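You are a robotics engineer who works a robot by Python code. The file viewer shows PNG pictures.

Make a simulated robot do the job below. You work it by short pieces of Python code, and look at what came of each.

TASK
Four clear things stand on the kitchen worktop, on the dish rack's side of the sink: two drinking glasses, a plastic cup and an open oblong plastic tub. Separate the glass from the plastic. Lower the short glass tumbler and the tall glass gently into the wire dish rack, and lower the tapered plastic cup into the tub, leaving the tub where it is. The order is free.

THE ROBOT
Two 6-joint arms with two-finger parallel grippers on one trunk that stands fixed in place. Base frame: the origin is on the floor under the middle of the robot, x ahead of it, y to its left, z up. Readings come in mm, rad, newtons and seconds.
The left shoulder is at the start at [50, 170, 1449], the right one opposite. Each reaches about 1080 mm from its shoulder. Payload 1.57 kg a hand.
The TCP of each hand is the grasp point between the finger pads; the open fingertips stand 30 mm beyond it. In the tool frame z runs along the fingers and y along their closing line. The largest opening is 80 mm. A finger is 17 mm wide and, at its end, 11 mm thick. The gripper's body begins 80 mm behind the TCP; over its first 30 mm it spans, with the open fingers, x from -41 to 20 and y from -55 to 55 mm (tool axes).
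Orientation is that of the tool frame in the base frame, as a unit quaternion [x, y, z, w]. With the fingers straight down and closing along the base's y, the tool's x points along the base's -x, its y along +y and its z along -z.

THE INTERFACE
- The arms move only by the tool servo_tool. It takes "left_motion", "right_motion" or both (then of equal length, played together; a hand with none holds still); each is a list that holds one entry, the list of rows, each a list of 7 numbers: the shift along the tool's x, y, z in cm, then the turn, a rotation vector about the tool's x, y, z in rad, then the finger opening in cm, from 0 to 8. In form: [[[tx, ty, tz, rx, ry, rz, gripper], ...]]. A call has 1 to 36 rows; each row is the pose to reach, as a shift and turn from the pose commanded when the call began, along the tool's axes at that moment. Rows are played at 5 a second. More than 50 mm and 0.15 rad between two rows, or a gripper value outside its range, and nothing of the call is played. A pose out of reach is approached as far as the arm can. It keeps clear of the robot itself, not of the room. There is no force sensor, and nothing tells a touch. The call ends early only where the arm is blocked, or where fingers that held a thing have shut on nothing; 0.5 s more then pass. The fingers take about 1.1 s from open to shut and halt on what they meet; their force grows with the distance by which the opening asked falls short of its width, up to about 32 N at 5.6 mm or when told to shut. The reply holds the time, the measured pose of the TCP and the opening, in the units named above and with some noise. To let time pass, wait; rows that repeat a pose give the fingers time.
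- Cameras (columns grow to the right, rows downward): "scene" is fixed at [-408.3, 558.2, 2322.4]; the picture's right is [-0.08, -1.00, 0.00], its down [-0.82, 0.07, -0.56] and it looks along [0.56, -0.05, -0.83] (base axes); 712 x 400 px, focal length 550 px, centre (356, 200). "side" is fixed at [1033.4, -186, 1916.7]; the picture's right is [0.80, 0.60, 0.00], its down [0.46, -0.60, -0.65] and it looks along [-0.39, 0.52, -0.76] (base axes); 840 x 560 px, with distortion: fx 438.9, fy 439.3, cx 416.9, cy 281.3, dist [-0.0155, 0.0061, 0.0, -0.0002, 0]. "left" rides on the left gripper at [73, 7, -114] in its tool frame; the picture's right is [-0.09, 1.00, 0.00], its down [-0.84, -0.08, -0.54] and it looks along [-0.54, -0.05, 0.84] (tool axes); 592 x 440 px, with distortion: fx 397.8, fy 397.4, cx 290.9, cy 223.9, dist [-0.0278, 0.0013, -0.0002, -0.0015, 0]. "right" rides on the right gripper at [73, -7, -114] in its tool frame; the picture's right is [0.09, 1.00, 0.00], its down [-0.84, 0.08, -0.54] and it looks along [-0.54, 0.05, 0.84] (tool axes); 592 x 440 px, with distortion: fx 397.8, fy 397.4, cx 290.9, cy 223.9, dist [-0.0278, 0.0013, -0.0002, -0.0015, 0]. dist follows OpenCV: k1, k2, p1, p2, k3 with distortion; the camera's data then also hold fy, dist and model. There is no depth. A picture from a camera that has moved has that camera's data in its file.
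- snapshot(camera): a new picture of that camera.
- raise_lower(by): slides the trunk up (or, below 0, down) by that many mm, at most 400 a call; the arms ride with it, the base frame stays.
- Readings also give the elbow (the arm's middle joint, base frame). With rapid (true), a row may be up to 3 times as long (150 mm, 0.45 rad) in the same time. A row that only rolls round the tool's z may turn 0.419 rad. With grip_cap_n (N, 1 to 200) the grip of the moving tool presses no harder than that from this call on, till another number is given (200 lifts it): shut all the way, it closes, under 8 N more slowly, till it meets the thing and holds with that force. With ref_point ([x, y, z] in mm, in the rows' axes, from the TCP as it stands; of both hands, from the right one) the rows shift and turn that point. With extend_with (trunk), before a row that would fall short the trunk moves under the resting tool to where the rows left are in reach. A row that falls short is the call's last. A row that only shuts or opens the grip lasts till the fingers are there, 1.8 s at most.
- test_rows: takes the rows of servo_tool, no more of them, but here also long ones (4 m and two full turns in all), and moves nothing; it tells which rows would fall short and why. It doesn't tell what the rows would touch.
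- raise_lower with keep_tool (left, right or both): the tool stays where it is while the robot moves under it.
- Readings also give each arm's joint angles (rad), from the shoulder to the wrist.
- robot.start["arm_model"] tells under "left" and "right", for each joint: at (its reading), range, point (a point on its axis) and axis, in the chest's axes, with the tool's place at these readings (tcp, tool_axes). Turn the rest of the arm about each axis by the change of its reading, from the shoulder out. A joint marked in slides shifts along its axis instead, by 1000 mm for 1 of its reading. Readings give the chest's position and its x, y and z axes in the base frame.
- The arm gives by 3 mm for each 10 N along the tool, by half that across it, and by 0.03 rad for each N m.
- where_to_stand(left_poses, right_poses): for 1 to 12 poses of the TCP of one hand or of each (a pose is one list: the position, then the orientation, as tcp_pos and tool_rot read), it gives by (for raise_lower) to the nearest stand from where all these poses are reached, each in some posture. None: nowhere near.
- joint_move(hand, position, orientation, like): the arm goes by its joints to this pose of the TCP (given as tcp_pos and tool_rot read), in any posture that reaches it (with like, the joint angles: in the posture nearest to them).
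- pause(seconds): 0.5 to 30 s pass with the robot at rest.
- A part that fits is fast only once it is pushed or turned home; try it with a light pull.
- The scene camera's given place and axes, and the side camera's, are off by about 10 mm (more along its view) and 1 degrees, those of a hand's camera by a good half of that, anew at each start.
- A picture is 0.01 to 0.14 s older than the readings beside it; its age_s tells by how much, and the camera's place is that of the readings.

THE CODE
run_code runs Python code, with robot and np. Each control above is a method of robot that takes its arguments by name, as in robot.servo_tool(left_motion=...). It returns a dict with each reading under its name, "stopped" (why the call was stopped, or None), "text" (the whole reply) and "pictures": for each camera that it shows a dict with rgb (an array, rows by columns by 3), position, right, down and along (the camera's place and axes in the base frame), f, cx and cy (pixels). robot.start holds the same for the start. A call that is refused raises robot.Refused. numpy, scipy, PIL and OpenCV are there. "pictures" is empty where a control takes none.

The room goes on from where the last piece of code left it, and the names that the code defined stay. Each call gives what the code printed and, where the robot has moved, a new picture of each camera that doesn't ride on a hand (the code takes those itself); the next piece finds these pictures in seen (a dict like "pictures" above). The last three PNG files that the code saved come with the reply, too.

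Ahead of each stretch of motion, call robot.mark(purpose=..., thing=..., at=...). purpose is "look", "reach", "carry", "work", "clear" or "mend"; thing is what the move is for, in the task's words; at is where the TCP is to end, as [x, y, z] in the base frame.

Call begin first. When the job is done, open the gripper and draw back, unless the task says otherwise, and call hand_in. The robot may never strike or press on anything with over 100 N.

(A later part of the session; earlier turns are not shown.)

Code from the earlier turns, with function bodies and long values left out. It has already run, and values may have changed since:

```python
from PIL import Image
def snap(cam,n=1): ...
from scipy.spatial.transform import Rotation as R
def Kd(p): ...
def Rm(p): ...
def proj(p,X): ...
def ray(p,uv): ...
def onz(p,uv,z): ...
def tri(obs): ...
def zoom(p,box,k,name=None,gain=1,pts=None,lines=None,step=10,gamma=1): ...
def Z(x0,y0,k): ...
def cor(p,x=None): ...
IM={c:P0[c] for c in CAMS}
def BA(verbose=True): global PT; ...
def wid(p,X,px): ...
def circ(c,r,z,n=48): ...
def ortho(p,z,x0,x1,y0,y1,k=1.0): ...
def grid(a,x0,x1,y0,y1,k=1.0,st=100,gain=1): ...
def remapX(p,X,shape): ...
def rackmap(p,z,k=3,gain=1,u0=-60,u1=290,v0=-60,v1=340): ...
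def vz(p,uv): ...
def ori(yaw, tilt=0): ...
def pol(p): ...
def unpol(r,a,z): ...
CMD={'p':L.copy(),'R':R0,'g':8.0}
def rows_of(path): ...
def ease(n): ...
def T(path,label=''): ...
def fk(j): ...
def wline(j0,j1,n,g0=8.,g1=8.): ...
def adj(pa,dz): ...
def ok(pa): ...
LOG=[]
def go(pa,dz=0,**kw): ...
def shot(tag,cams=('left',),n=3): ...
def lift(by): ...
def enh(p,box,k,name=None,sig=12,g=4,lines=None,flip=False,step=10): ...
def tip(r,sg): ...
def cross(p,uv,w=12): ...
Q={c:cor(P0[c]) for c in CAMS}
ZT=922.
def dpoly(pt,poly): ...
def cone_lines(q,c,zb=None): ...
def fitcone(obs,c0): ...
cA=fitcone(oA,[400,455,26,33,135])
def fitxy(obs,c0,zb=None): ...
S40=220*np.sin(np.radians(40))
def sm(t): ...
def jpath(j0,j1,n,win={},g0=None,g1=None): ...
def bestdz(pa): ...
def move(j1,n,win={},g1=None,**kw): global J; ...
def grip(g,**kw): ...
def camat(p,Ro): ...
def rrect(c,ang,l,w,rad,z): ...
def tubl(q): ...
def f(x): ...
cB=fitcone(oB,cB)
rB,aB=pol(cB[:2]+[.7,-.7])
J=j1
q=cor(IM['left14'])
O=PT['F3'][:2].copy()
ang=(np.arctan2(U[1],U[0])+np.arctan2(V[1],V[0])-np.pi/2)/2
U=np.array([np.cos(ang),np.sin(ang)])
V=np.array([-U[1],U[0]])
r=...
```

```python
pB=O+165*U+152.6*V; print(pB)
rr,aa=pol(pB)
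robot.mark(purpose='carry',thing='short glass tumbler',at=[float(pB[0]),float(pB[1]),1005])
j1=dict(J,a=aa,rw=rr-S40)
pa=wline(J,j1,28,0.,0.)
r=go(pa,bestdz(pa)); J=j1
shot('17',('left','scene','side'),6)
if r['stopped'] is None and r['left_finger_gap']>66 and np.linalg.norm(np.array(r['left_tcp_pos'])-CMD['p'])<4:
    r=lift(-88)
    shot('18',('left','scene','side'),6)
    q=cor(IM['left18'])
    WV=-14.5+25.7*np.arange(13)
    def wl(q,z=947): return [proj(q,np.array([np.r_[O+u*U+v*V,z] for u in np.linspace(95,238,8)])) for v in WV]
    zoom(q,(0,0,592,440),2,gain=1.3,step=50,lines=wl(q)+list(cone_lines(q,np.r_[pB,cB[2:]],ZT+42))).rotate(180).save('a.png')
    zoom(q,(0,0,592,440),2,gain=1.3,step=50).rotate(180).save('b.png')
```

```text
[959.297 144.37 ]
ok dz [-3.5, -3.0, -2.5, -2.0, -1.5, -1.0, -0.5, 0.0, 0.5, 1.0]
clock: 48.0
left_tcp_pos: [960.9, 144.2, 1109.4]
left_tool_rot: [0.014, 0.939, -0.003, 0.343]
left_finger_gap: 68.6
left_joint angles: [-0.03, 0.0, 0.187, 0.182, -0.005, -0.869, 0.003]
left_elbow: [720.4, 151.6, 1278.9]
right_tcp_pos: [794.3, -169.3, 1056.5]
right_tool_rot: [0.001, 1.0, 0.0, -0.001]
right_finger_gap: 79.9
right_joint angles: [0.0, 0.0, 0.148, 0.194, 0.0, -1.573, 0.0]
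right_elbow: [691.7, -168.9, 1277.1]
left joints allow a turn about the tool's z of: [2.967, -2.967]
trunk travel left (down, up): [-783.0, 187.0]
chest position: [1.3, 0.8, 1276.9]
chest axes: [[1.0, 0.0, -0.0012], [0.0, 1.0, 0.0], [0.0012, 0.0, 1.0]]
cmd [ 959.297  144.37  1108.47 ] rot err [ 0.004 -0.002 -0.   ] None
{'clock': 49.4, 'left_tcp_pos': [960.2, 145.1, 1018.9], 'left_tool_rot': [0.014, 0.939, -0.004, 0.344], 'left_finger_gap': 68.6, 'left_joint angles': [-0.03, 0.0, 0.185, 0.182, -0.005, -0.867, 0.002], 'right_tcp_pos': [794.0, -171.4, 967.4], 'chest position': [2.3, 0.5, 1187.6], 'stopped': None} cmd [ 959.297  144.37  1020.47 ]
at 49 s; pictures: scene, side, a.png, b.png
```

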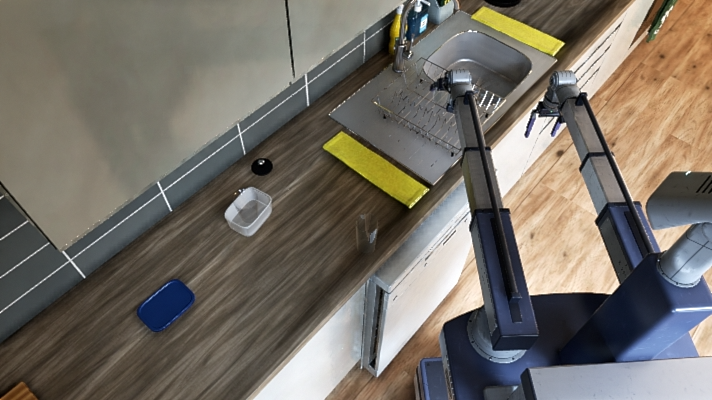

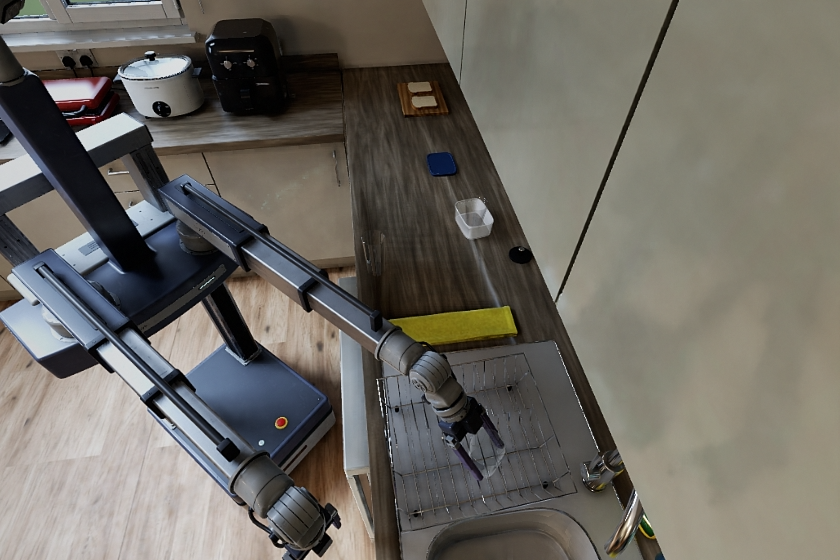

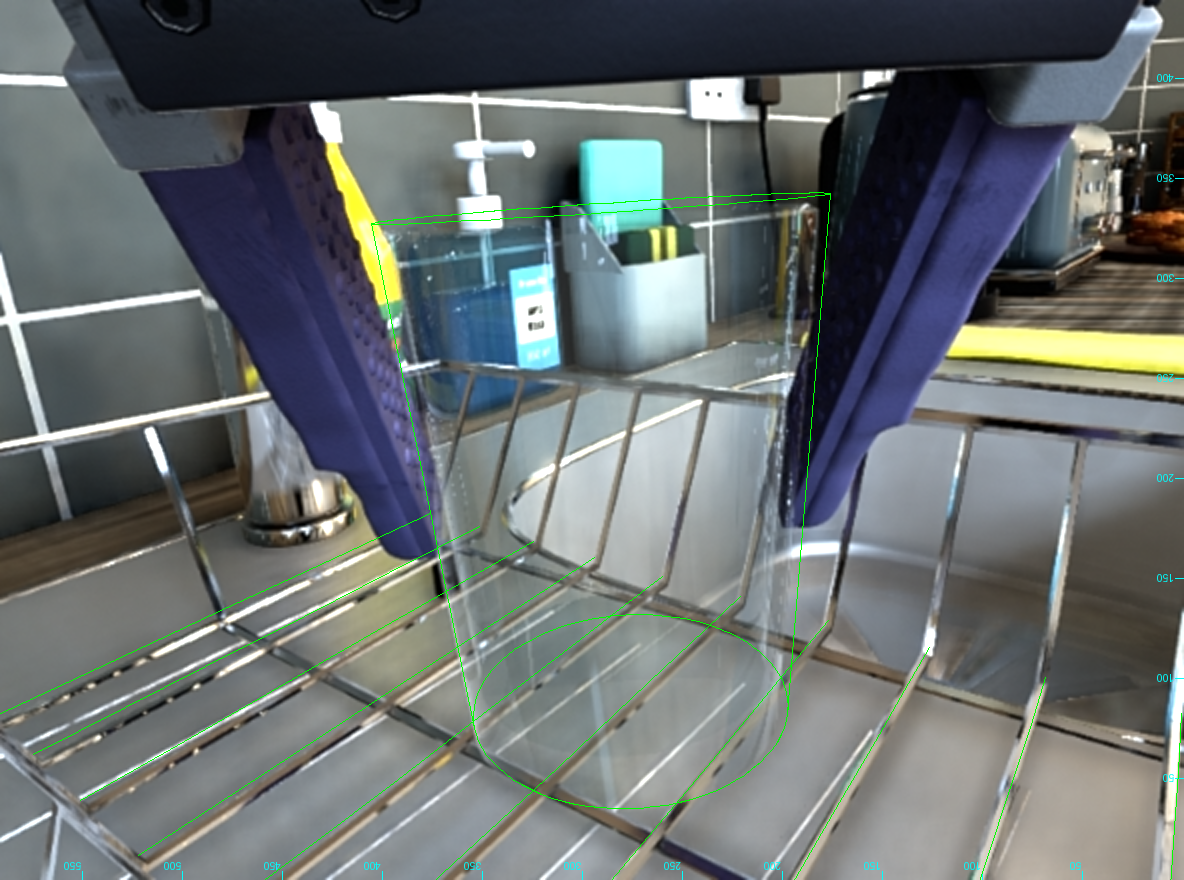

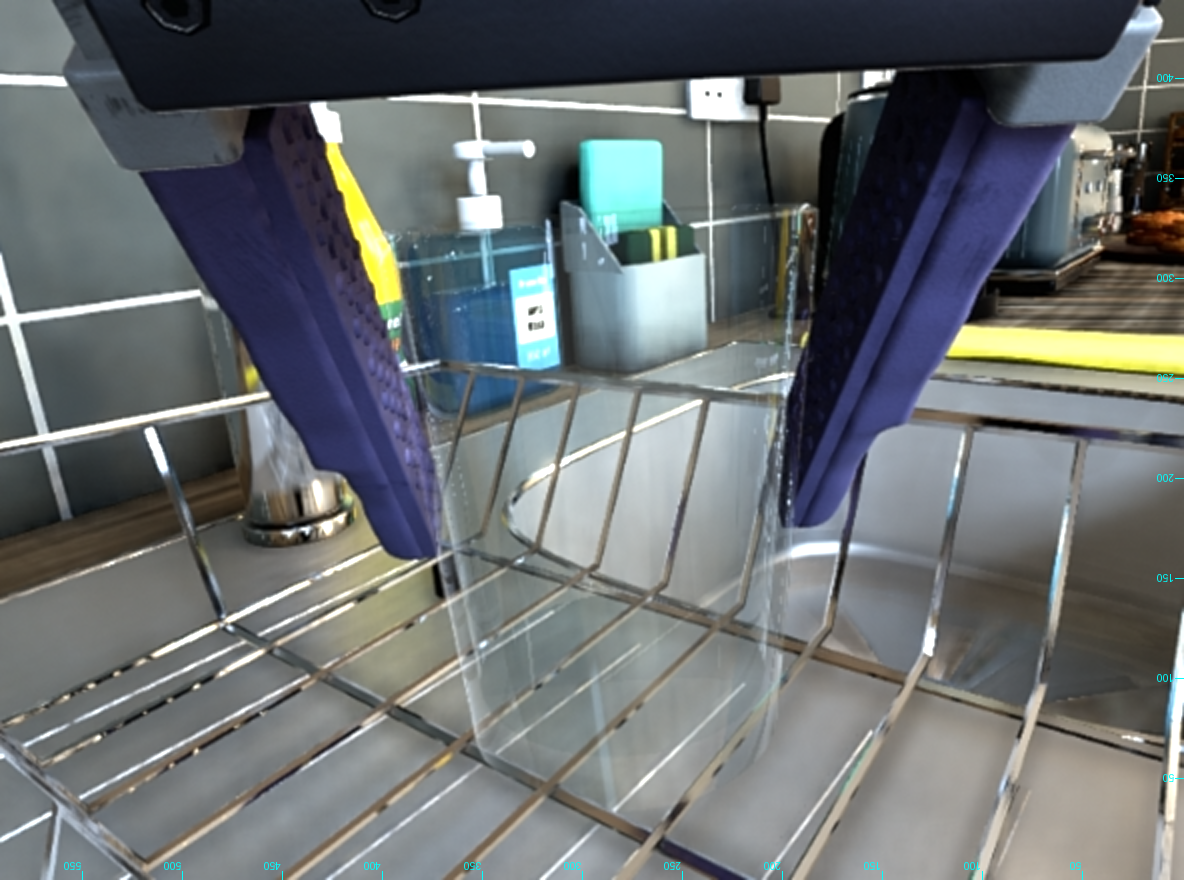

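```python
print(LOG[-1]['chest axes'],LOG[-1]['trunk travel left (down, up)'])
r=lift(-14.5); print(r['chest axes'],r['trunk travel left (down, up)'])
shot('19',('left','side'),6)
im=Image.new('RGB',(1500,1020))
im.paste(zoom(IM['left18'],(165,15,415,355),3,gain=1.3,step=20),(0,0)); im.paste(zoom(IM['left19'],(165,15,415,355),3,gain=1.3,step=20),(750,0)); im.save('a.png')
im=Image.new('RGB',(1440,720))
im.paste(rackmap(cor(IM['left19']),947,k=6,gain=1.2,u0=110,u1=230,v0=90,v1=210),(0,0)); im.paste(rackmap(cor(IM['side19']),947,k=6,gain=1.8,u0=110,u1=230,v0=90,v1=210),(720,0)); im.save('c.png')
```

```text
[[1.0, 0.0, -0.0015], [0.0, 1.0, 0.0], [0.0015, 0.0, 1.0]] [-695.0, 275.0]
{'clock': 50.3, 'left_tcp_pos': [960.5, 144.4, 1005.6], 'left_tool_rot': [0.014, 0.939, -0.004, 0.344], 'left_finger_gap': 68.6, 'left_joint angles': [-0.03, 0.0, 0.185, 0.182, -0.005, -0.869, 0.002], 'right_tcp_pos': [794.2, -171.4, 953.4], 'chest position': [0.7, -0.0, 1174.1], 'stopped': None} cmd [ 959.297  144.37  1005.97 ]
[[1.0, 0.0, -0.0011], [0.0, 1.0, 0.0], [0.0011, 0.0, 1.0]] [-681.0, 289.0]
at 50 s; pictures: scene, side, a.png, c.png
```

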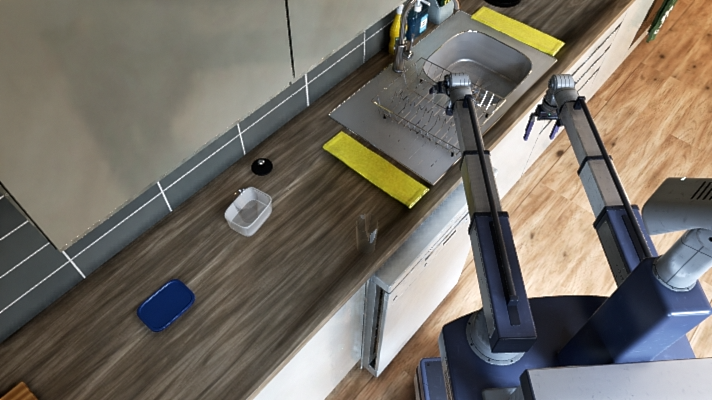

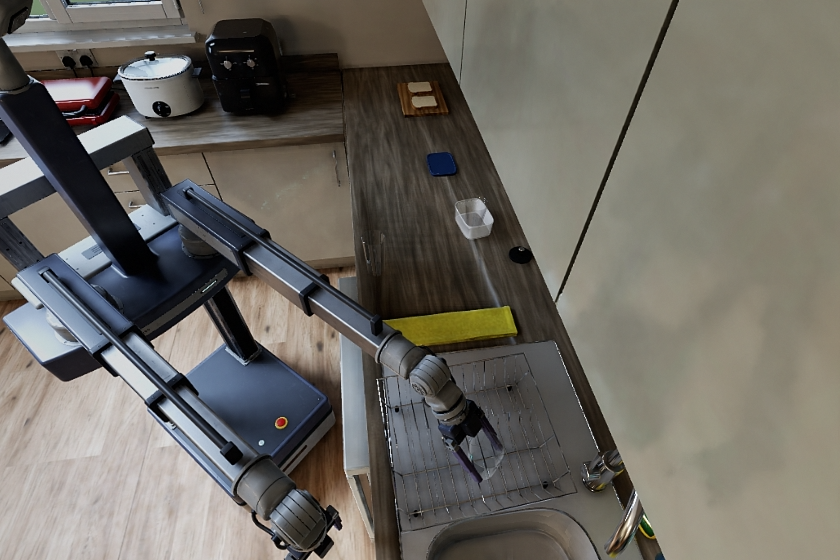

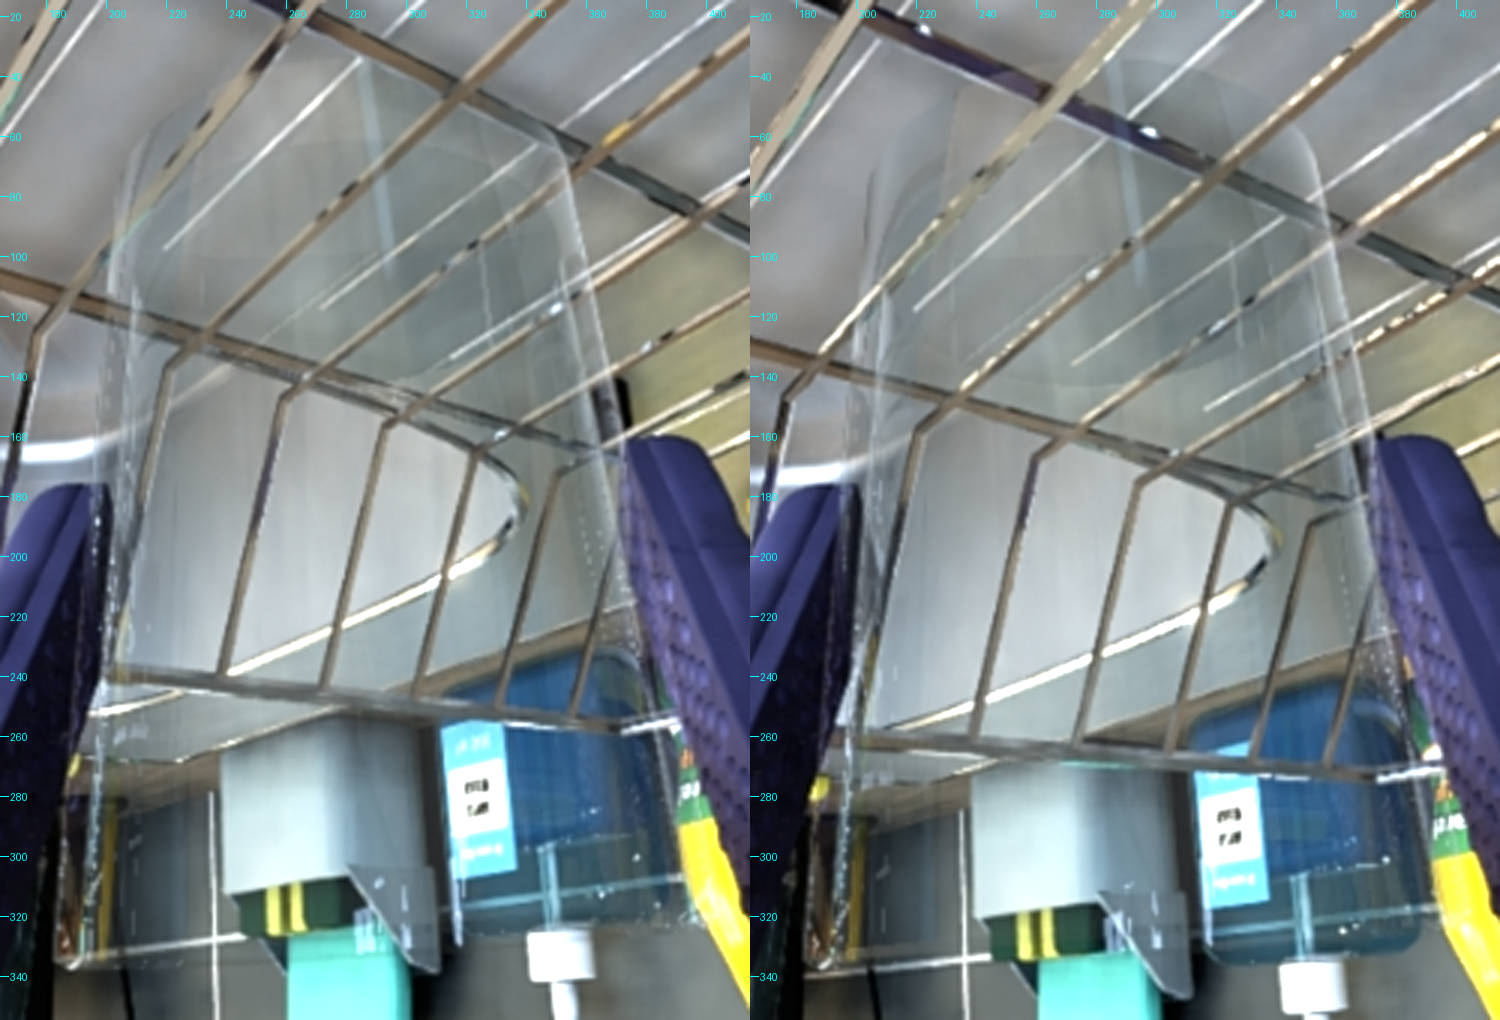

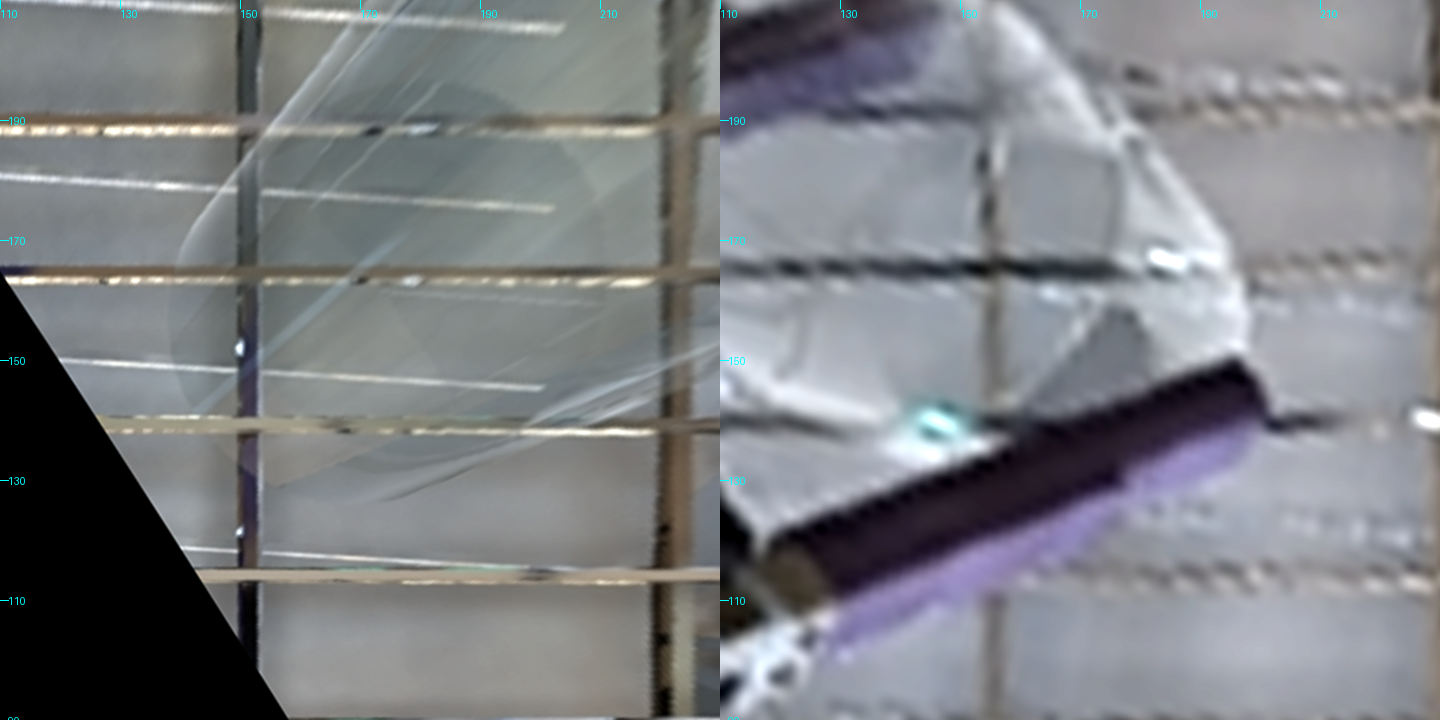

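```python
def wirepos(q,z,u0,u1,vs):
    out=[]
    for v0 in vs:
        vv=np.arange(v0-6,v0+6,.2); uu=np.arange(u0,u1,1.)
        UU,VV=np.meshgrid(uu,vv); X=np.c_[O+UU.reshape(-1,1)*U+VV.reshape(-1,1)*V,np.full(UU.size,z)]
        a=remapX(q,X,UU.shape).astype(float); c=((a[...,0]-a[...,2])/(a.sum(2)+1)).mean(1); c=np.clip(c-(np.median(c)+.4*(c.max()-np.median(c))),0,None)
        out.append((c*vv).sum()/c.sum())
    return np.array(out)
vs=WV[3:10]
for z in (944,945,946,947,948):
    print(z)
    for k in ('left','left18','left19'): print('  ',k,wirepos(cor(IM[k]),z,165,215,vs).round(1))
print(vs)
print(cor(IM['left19'])['position'],cor(IM['left15'])['position'])
```

```text
944
   left [ 64.4  89.3 114.9 140.1 165.9 192.1 217.5]
   left18 [ 67.2  87.8 114.  139.9 165.8 191.1 217.5]
   left19 [ 66.4  88.8 114.8 140.7 167.1 192.5 219.2]
945
   left [ 64.3  89.1 114.7 139.8 165.6 191.6 217.1]
   left18 [ 67.2  87.7 113.6 139.3 165.  190.1 216.2]
   left19 [ 66.5  88.6 114.4 140.  166.2 191.4 217.7]
946
   left [ 64.4  88.9 114.4 139.4 165.2 191.2 216.6]
   left18 [ 67.1  87.5 113.2 138.7 164.1 189.  214.9]
   left19 [ 66.5  88.5 114.  139.4 165.3 190.2 216.3]
947
   left [ 65.2  88.7 114.2 139.1 164.9 190.8 216.1]
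   left18 [ 66.9  87.4 112.9 138.1 163.3 188.  213.7]
   left19 [ 66.6  88.3 113.6 138.7 164.3 189.1 214.8]
948
   left [ 65.8  88.5 114.  138.8 164.5 190.4 215.6]
   left18 [ 66.9  87.3 112.5 137.5 162.5 186.9 212.4]
   left19 [ 66.6  88.1 113.2 138.1 163.4 188.  213.4]
[ 62.6  88.3 114.  139.7 165.4 191.1 216.8]
[ 825.587  156.655 1047.319] [ 533.667  625.391 1019.817]
at 50 s; pictures: none, as the robot has not moved
```

```python
r=lift(-3); print(r['chest axes'],r['trunk travel left (down, up)'])
shot('20',('left',),6)
im=Image.new('RGB',(1500,1020))
im.paste(zoom(IM['left19'],(165,15,415,355),3,gain=1.3,step=20),(0,0)); im.paste(zoom(IM['left20'],(165,15,415,355),3,gain=1.3,step=20),(750,0)); im.save('a.png')
im=Image.new('RGB',(1500,1000))
for i,k in enumerate(('left15','left19','left20')):
    im.paste(zoom(IM[k],(170,300,220,350),10,gain=1.3,step=5),(500*i,0)); im.paste(enh(IM[k],(260,15,310,65),10,step=5),(500*i,500))
im.save('b.png')
```

```text
{'clock': 51.2, 'left_tcp_pos': [959.4, 145.2, 1004.2], 'left_tool_rot': [0.014, 0.939, -0.004, 0.344], 'left_finger_gap': 68.5, 'left_joint angles': [-0.028, 0.0, 0.185, 0.182, -0.005, -0.867, 0.002], 'right_tcp_pos': [792.9, -171.2, 952.0], 'chest position': [1.0, -0.5, 1172.3], 'stopped': None} cmd [ 959.297  144.37  1002.97 ]
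[[1.0, 0.0, -0.0005], [0.0, 1.0, 0.0001], [0.0005, -0.0001, 1.0]] [-678.0, 292.0]
at 51 s; pictures: scene, side, a.png, b.png
```

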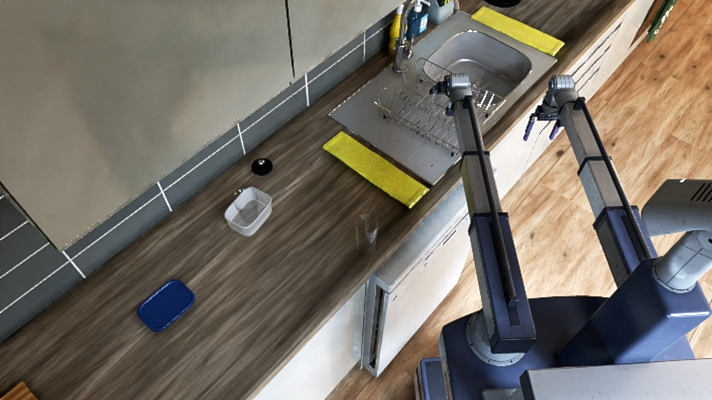

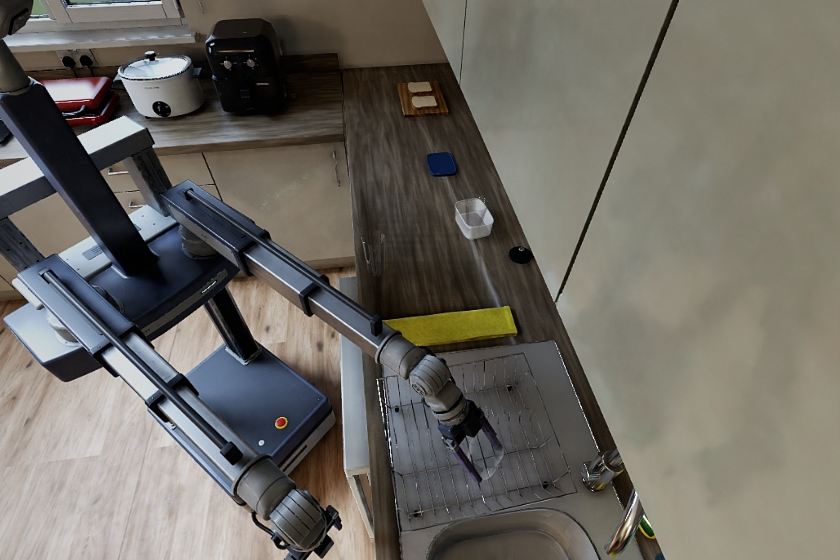

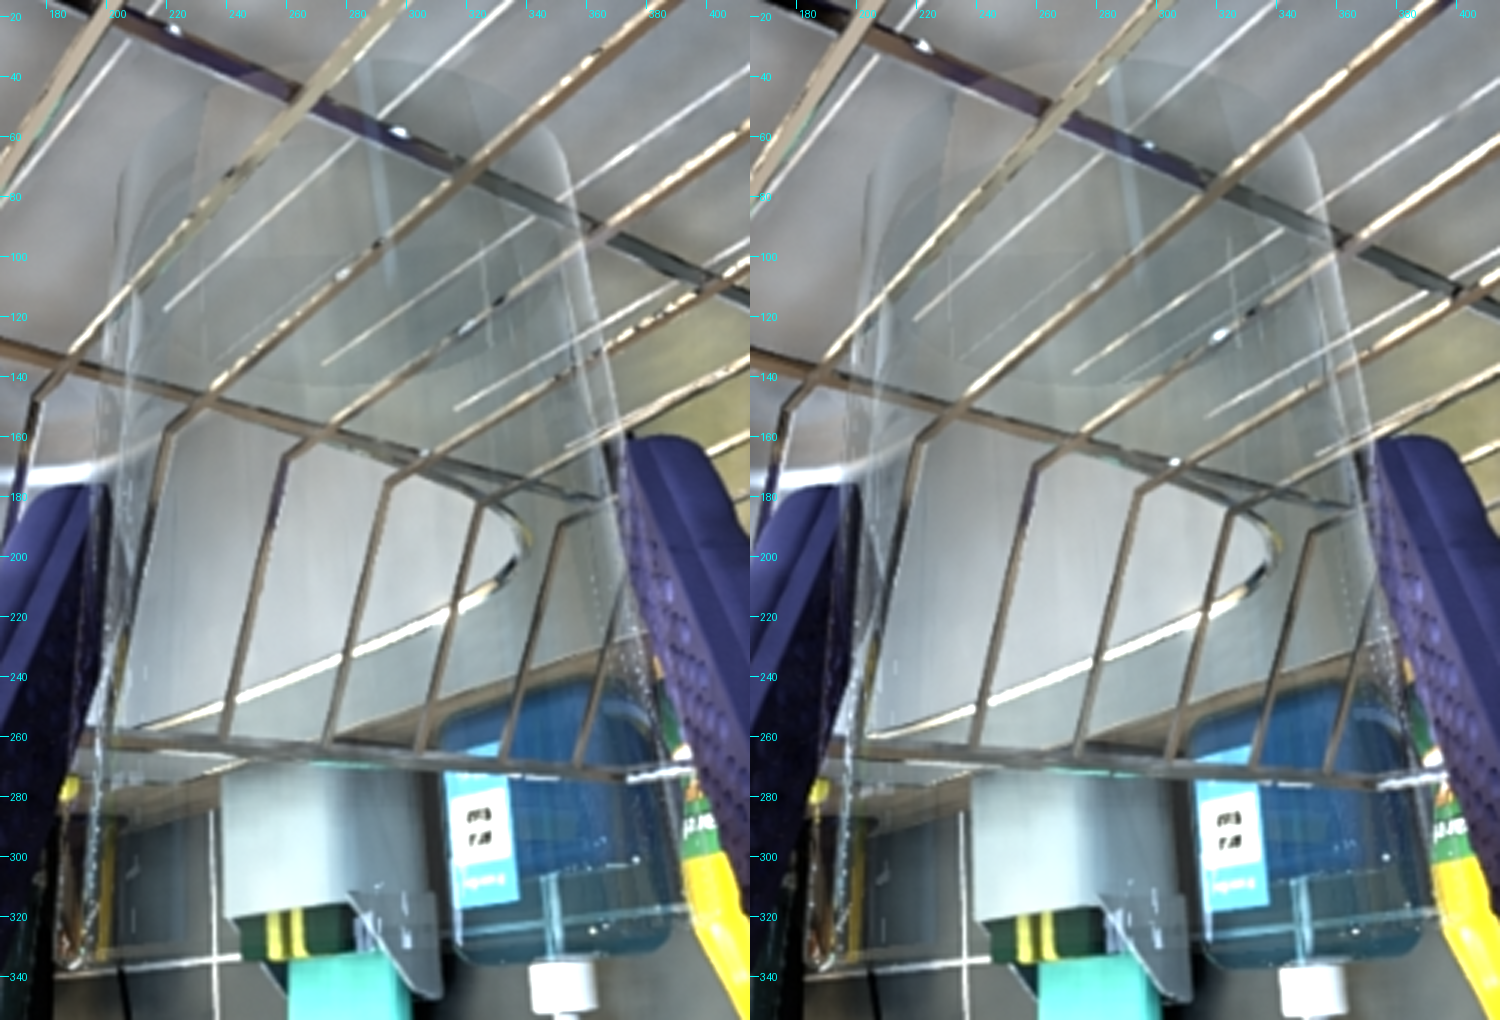

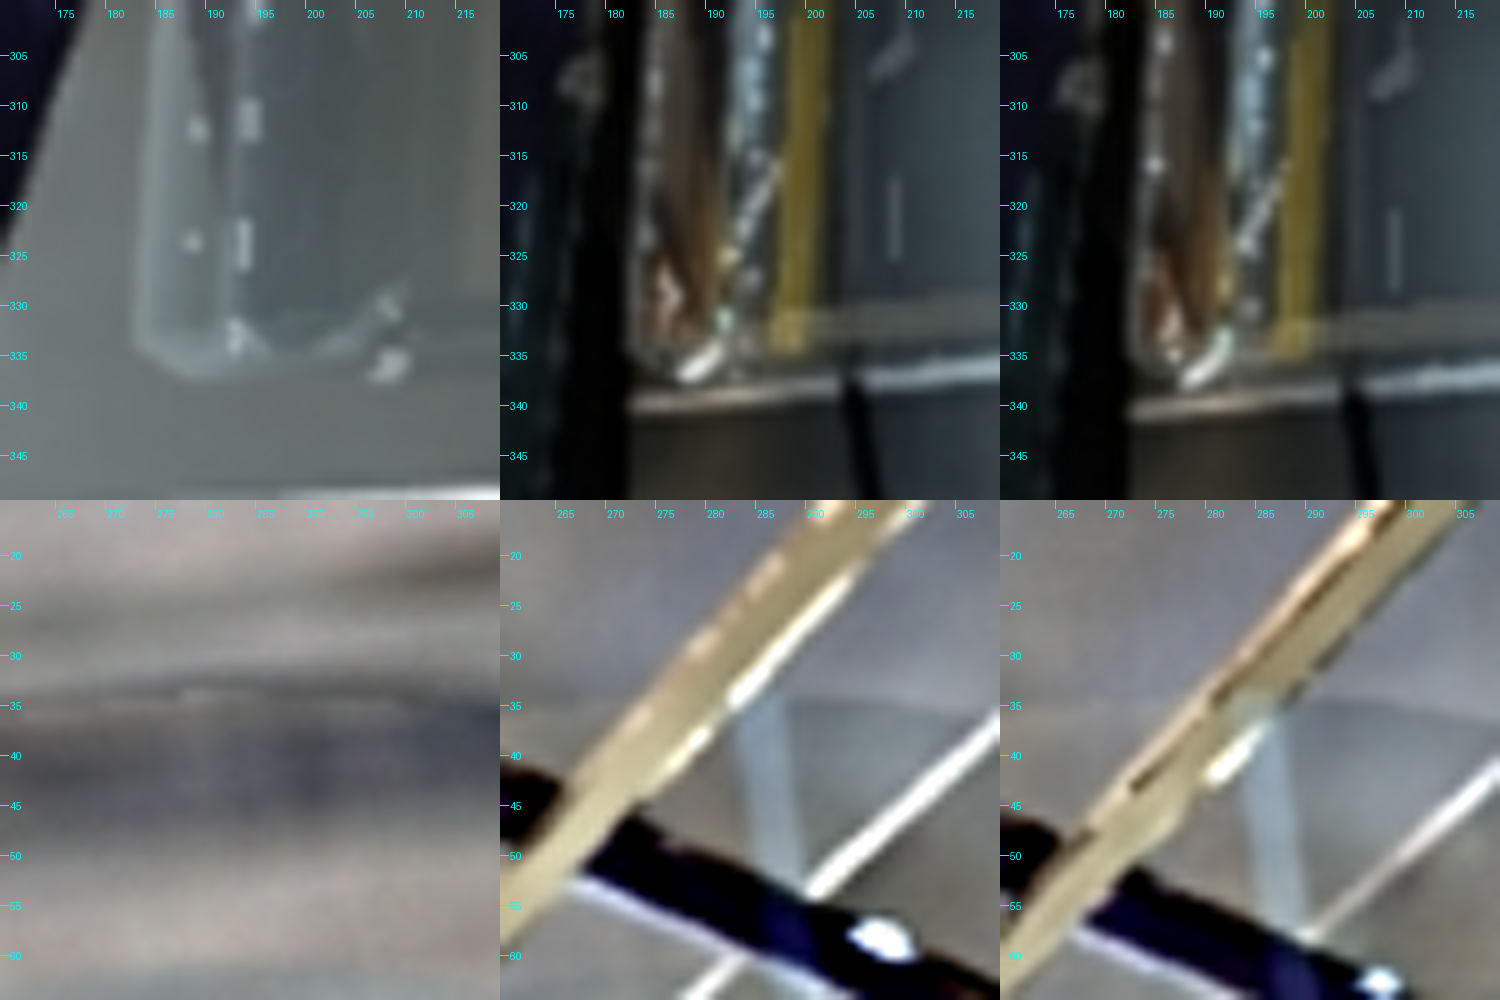

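```python
robot.mark(purpose='clear',thing='short glass tumbler',at=[float(pB[0]),float(pB[1]),1173])
r=grip(8)
shot('21',('left',),6)
im=Image.new('RGB',(1500,1020))
im.paste(zoom(IM['left20'],(165,15,415,355),3,gain=1.3,step=20),(0,0)); im.paste(zoom(IM['left21'],(165,15,415,355),3,gain=1.3,step=20),(750,0)); im.save('a.png')
```

```text
{'clock': 51.9, 'left_tcp_pos': [959.6, 144.6, 1003.5], 'left_tool_rot': [0.013, 0.939, -0.002, 0.343], 'left_finger_gap': 80.0, 'left_joint angles': [-0.028, 0.0, 0.185, 0.182, -0.005, -0.871, 0.002], 'chest axes': [[1.0, 0.0, -0.0009], [0.0, 1.0, 0.0], [0.0009, 0.0, 1.0]], 'stopped': None}
at 52 s; pictures: scene, side, a.png
```

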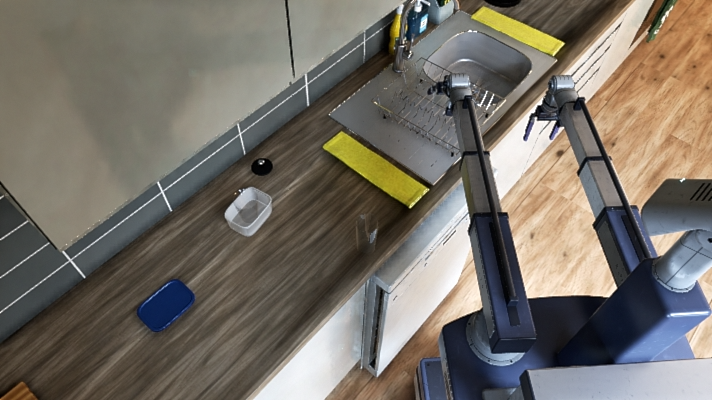

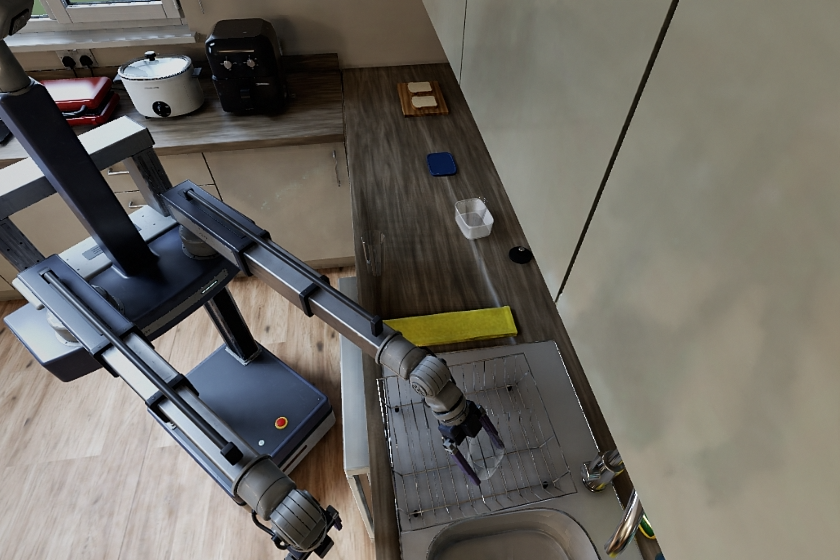

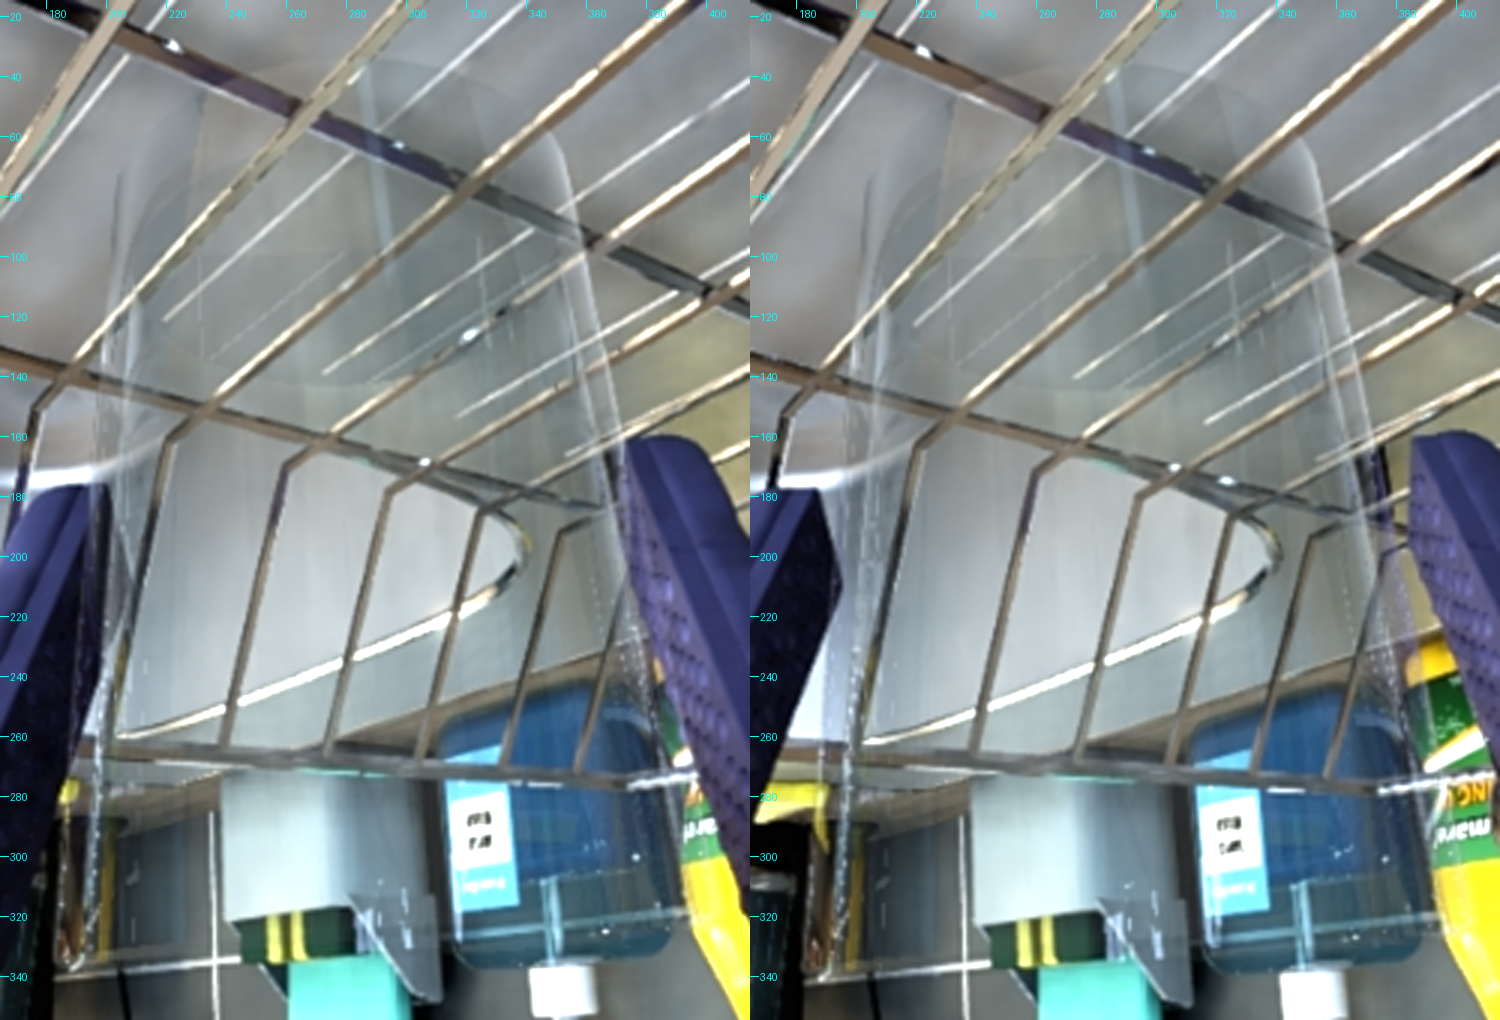

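```python
r=lift(166)
robot.mark(purpose='reach',thing='tall glass',at=[400,456,1036])
rA,aA=pol(cA[:2])
j1=dict(J,a=aA,rw=rA,tilt=0.)
pa=wline(J,j1,24)
print(max(np.linalg.norm(a[0]-b[0]) for a,b in zip(pa,pa[1:])))
r=go(pa,bestdz(pa)); J=j1
shot('22',('left','scene','side'),6)
q=cor(IM['left22'])
zoom(q,(0,0,592,440),2,gain=1.3,step=50,lines=list(cone_lines(q,cA))).save('a.png')
enh(IM['left22'],(170,20,390,250),5,'b.png',g=2.5)
```

```text
{'clock': 54.4, 'left_tcp_pos': [959.9, 144.4, 1169.4], 'left_tool_rot': [0.013, 0.939, -0.003, 0.343], 'left_finger_gap': 80.0, 'left_joint angles': [-0.03, 0.0, 0.185, 0.182, -0.005, -0.869, 0.002], 'right_tcp_pos': [793.8, -170.3, 1118.0], 'chest position': [0.5, 0.4, 1337.8], 'stopped': None} cmd [ 959.297  144.37  1168.97 ]
43.06304270508887
ok dz [-3.0, -2.5, -2.0, -1.5, -1.0, -0.5]
clock: 58.7
left_tcp_pos: [551.5, 391.8, 1122.2]
left_tool_rot: [-0.206, 0.974, 0.02, 0.092]
left_finger_gap: 80.0
left_joint angles: [0.415, 0.0, 0.054, 0.051, -0.002, -1.381, -0.002]
left_elbow: [418.4, 333.5, 1335.2]
left hand out of reach, approached as far as the arm can: row 16 (row 16: the arm can't take that pose from this posture; short by 12.0 mm and 0.017 rad)
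right_tcp_pos: [793.8, -170.8, 1118.4]
right_tool_rot: [0.001, 1.0, 0.0, -0.001]
right_finger_gap: 79.9
right_joint angles: [0.0, 0.0, 0.148, 0.194, 0.0, -1.573, 0.0]
right_elbow: [695.0, -171.4, 1339.2]
left joints allow a turn about the tool's z of: [2.967, -2.967]
trunk travel left (down, up): [-844.0, 126.0]
chest position: [0.3, 0.4, 1338.9]
chest axes: [[1.0, 0.0, -0.0006], [0.0, 1.0, -0.0003], [0.0006, 0.0003, 1.0]]
cmd [ 399.841  455.817 1117.5  ] rot err [ 0.1   -0.161 -0.267] None
at 59 s; pictures: scene, side, a.png, b.png
```

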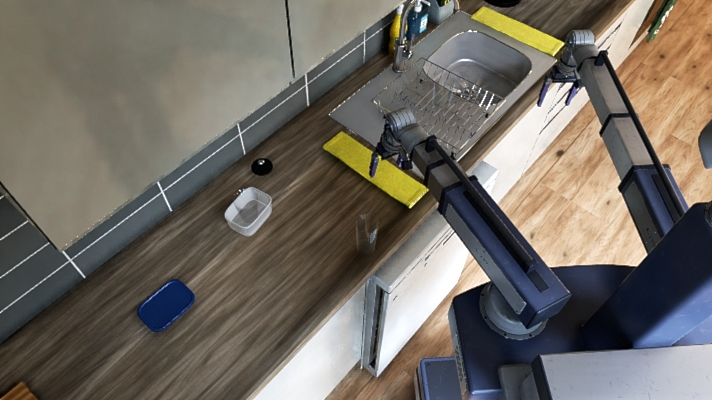

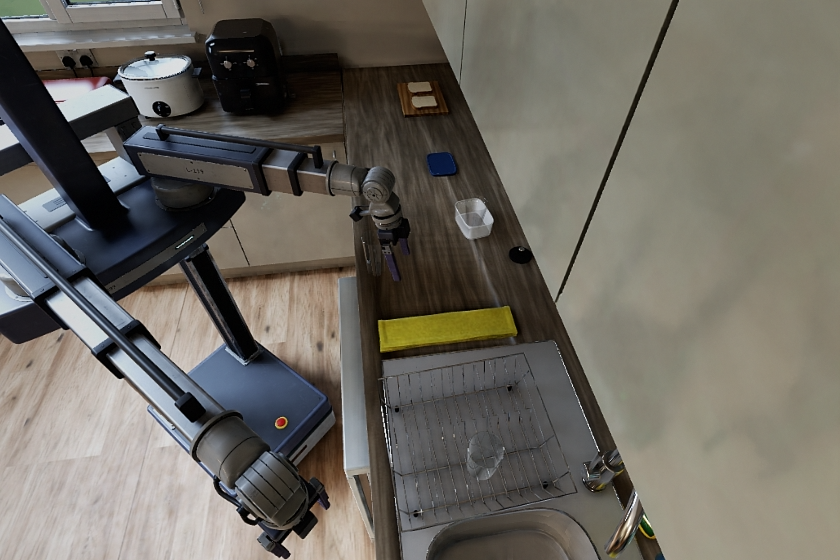

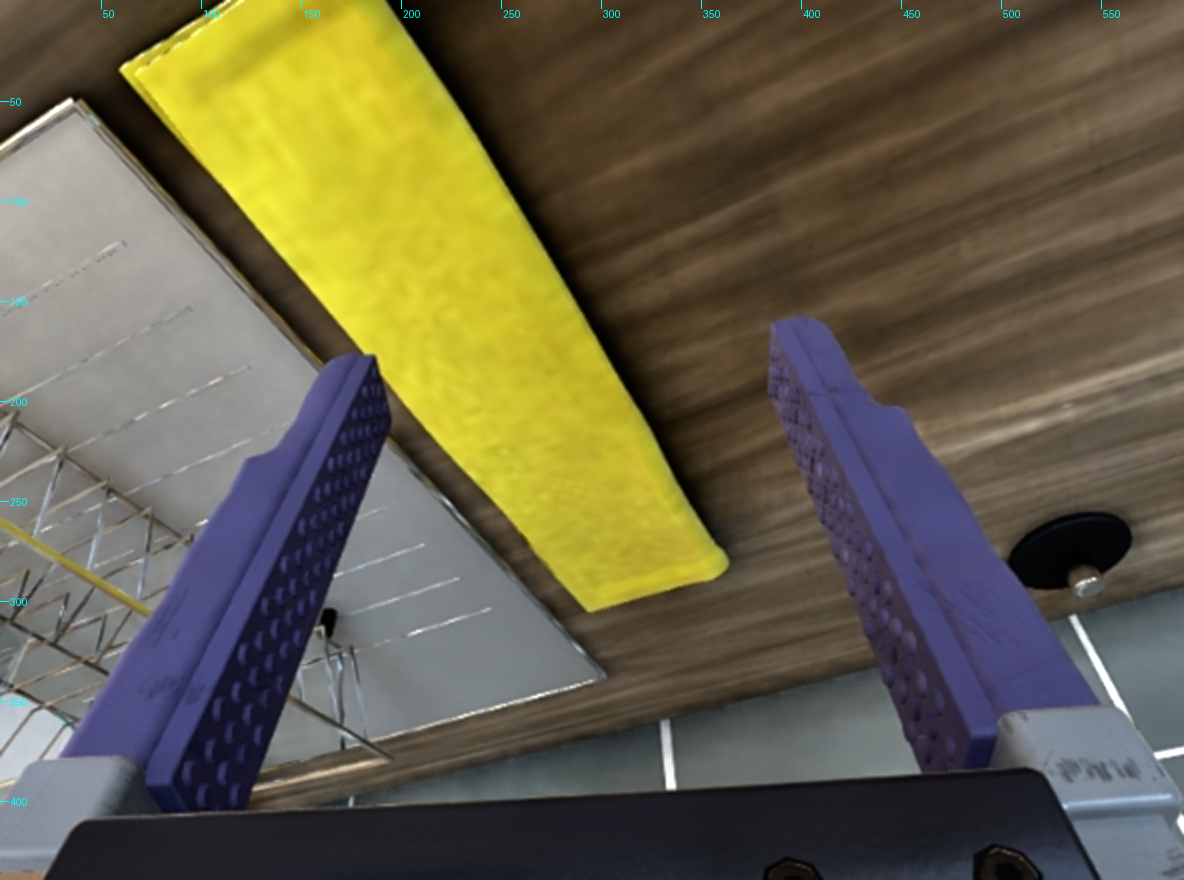

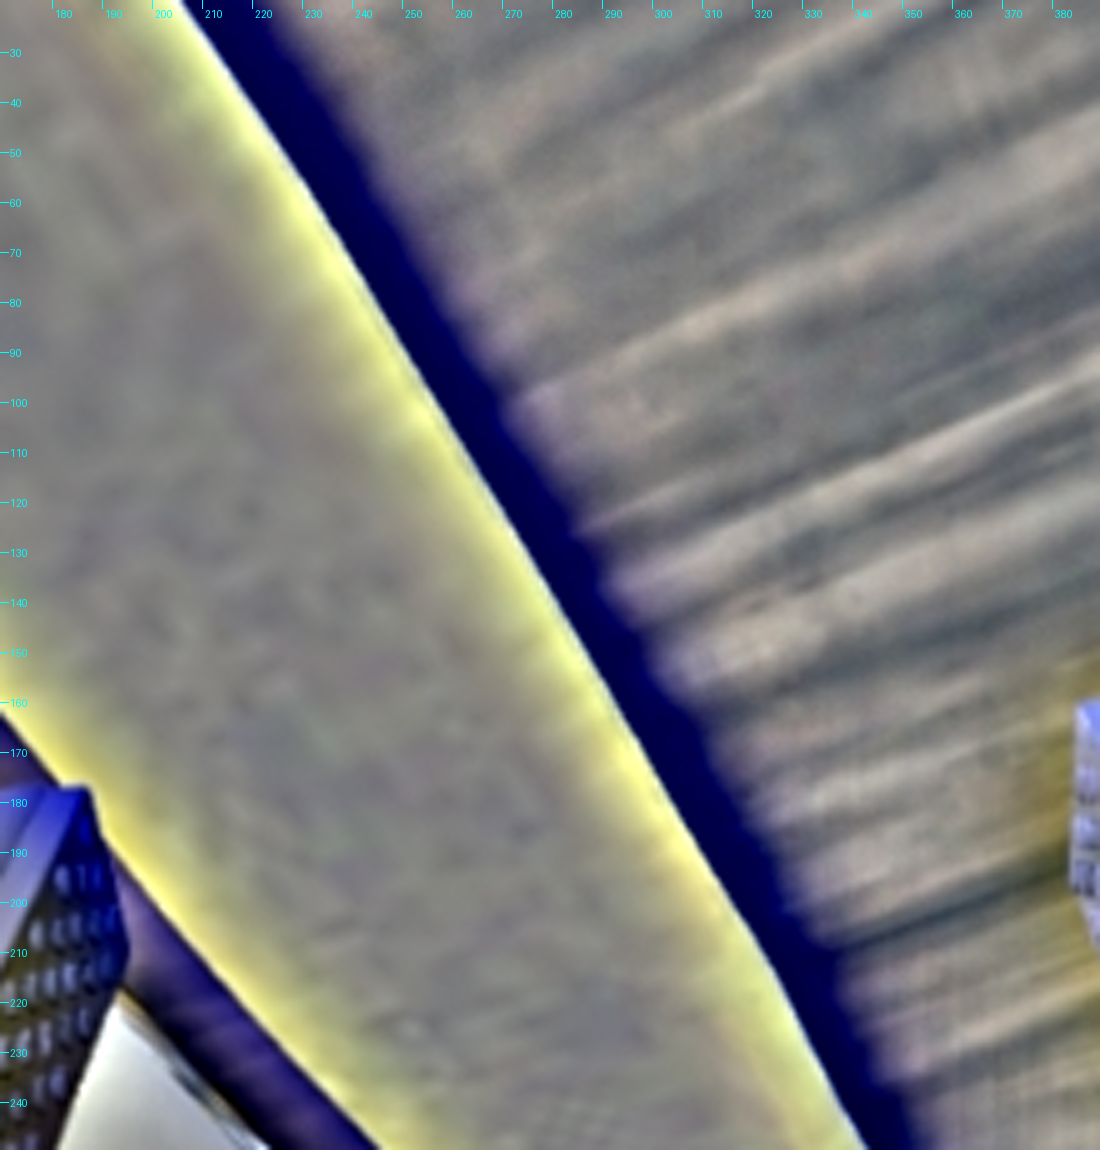

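```python
print([ (i+1,pa[i][0].round(1)) for i in (14,15,16)])
r=LOG[-1]
zax=R.from_quat(r['left_tool_rot']).apply([0,0,1]); tilt=np.degrees(np.arccos(-zax[2]))
rr,aa=pol(r['left_tcp_pos'])
J=dict(J,a=aa,tilt=tilt,rw=rr-220*np.sin(np.radians(tilt))); CMD['p'],CMD['R']=fk(J); print(J,CMD['p'])
_=T([(*fk(dict(J,rw=rw)),8.) for rw in (470,430,387)])
j1=dict(J,a=aA,rw=rA,tilt=0.)
pa=wline(J,j1,9); dz=bestdz(pa)
```

```text
[(15, array([ 572.6,  378.3, 1122.6])), (16, array([ 539.1,  394.9, 1120.8])), (17, array([ 508.2,  409.5, 1119.5]))]
{'a': np.float64(23.837407733512357), 'rw': np.float64(507.57425279293494), 'tilt': np.float64(10.804792280705966), 'roll': 0.0, 'zw': 1337.5} [ 551.5  391.8 1121.4]
 : left hand would fall short: row 3 (row 3: joint 2, 3 at its end (1 is at the shoulder); short by 23.0 mm and 0.0 rad; no clear posture reaches the last pose from here; it does with the tool turned by [-0.105, 0.244, 0.0] rad about the base axes; with extend_with the robot looks for a place from which the rows are in reach)
ok dz [2.5, 3.0, 3.5, 4.0]
at 59 s; pictures: scene, side
```

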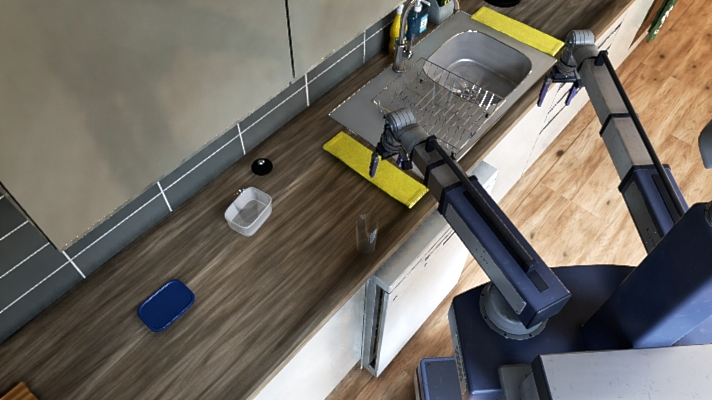

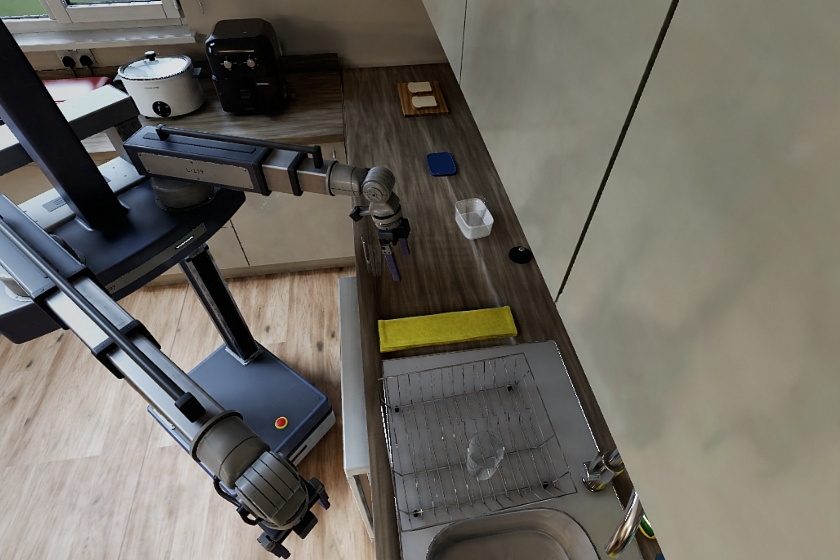

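```python
def band(pa,rng=np.arange(-8,10.1,.5)):
    g=[float(d) for d in rng if ok(adj(pa,d))]; return g
_=T([(CMD['p']+[0,0,20],CMD['R'],8.)],'up20'); _=T([(CMD['p']+[0,0,-20],CMD['R'],8.)],'down20')
for nm,j in [('out5',dict(J,rw=J['rw']+5)),('out300',dict(J,rw=J['rw']+300)),('in80',dict(J,rw=J['rw']-80)),('a+15',dict(J,a=J['a']+15)),('a-15',dict(J,a=J['a']-15)),('tilt0',dict(J,tilt=0)),('goal',j1)]:
    print(nm,band(jpath(J,j,8)))
_=T([(*fk(dict(J,rw=rw)),8.) for rw in (600,700,800,893)])
```

```text
up20 : left hand would fall short: row 1 (row 1: the arm can't take that pose from this posture; short by 19.0 mm and 0.0 rad; no clear posture reaches the last pose from here; it does with the tool turned by [0.244, -0.105, 0.035] rad about the base axes; with extend_with the robot looks for a place from which the rows are in reach)
down20 : left hand would fall short: row 1 (row 1: the arm can't take that pose from this posture; short by 20.0 mm and 0.0 rad; no clear posture reaches the last pose from here; with extend_with the robot looks for a place from which the rows are in reach)
out5 [0.5, 1.0, 1.5, 2.0, 2.5, 3.0, 3.5, 4.0, 4.5, 5.0, 5.5, 6.0]
out300 [2.0, 2.5, 3.0, 3.5, 4.0, 4.5, 5.0]
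in80 [1.5, 2.0, 2.5, 3.0, 3.5, 4.0, 4.5, 5.0, 5.5, 6.0]
a+15 [2.0, 2.5, 3.0, 3.5, 4.0, 4.5, 5.0, 5.5, 6.0]
a-15 [2.0, 2.5, 3.0, 3.5, 4.0, 4.5, 5.0, 5.5, 6.0]
tilt0 [1.5, 2.0, 2.5, 3.0, 3.5, 4.0, 4.5, 5.0, 5.5]
goal [2.0, 2.5, 3.0, 3.5, 4.0, 4.5, 5.0, 5.5, 6.0]
 : left hand would fall short: row 3, 4 (row 3: the arm can't take that pose from this posture; short by 87.0 mm and 0.0 rad; no clear posture reaches the last pose from here; with extend_with the robot looks for a place from which the rows are in reach)
at 59 s; pictures: scene, side
```

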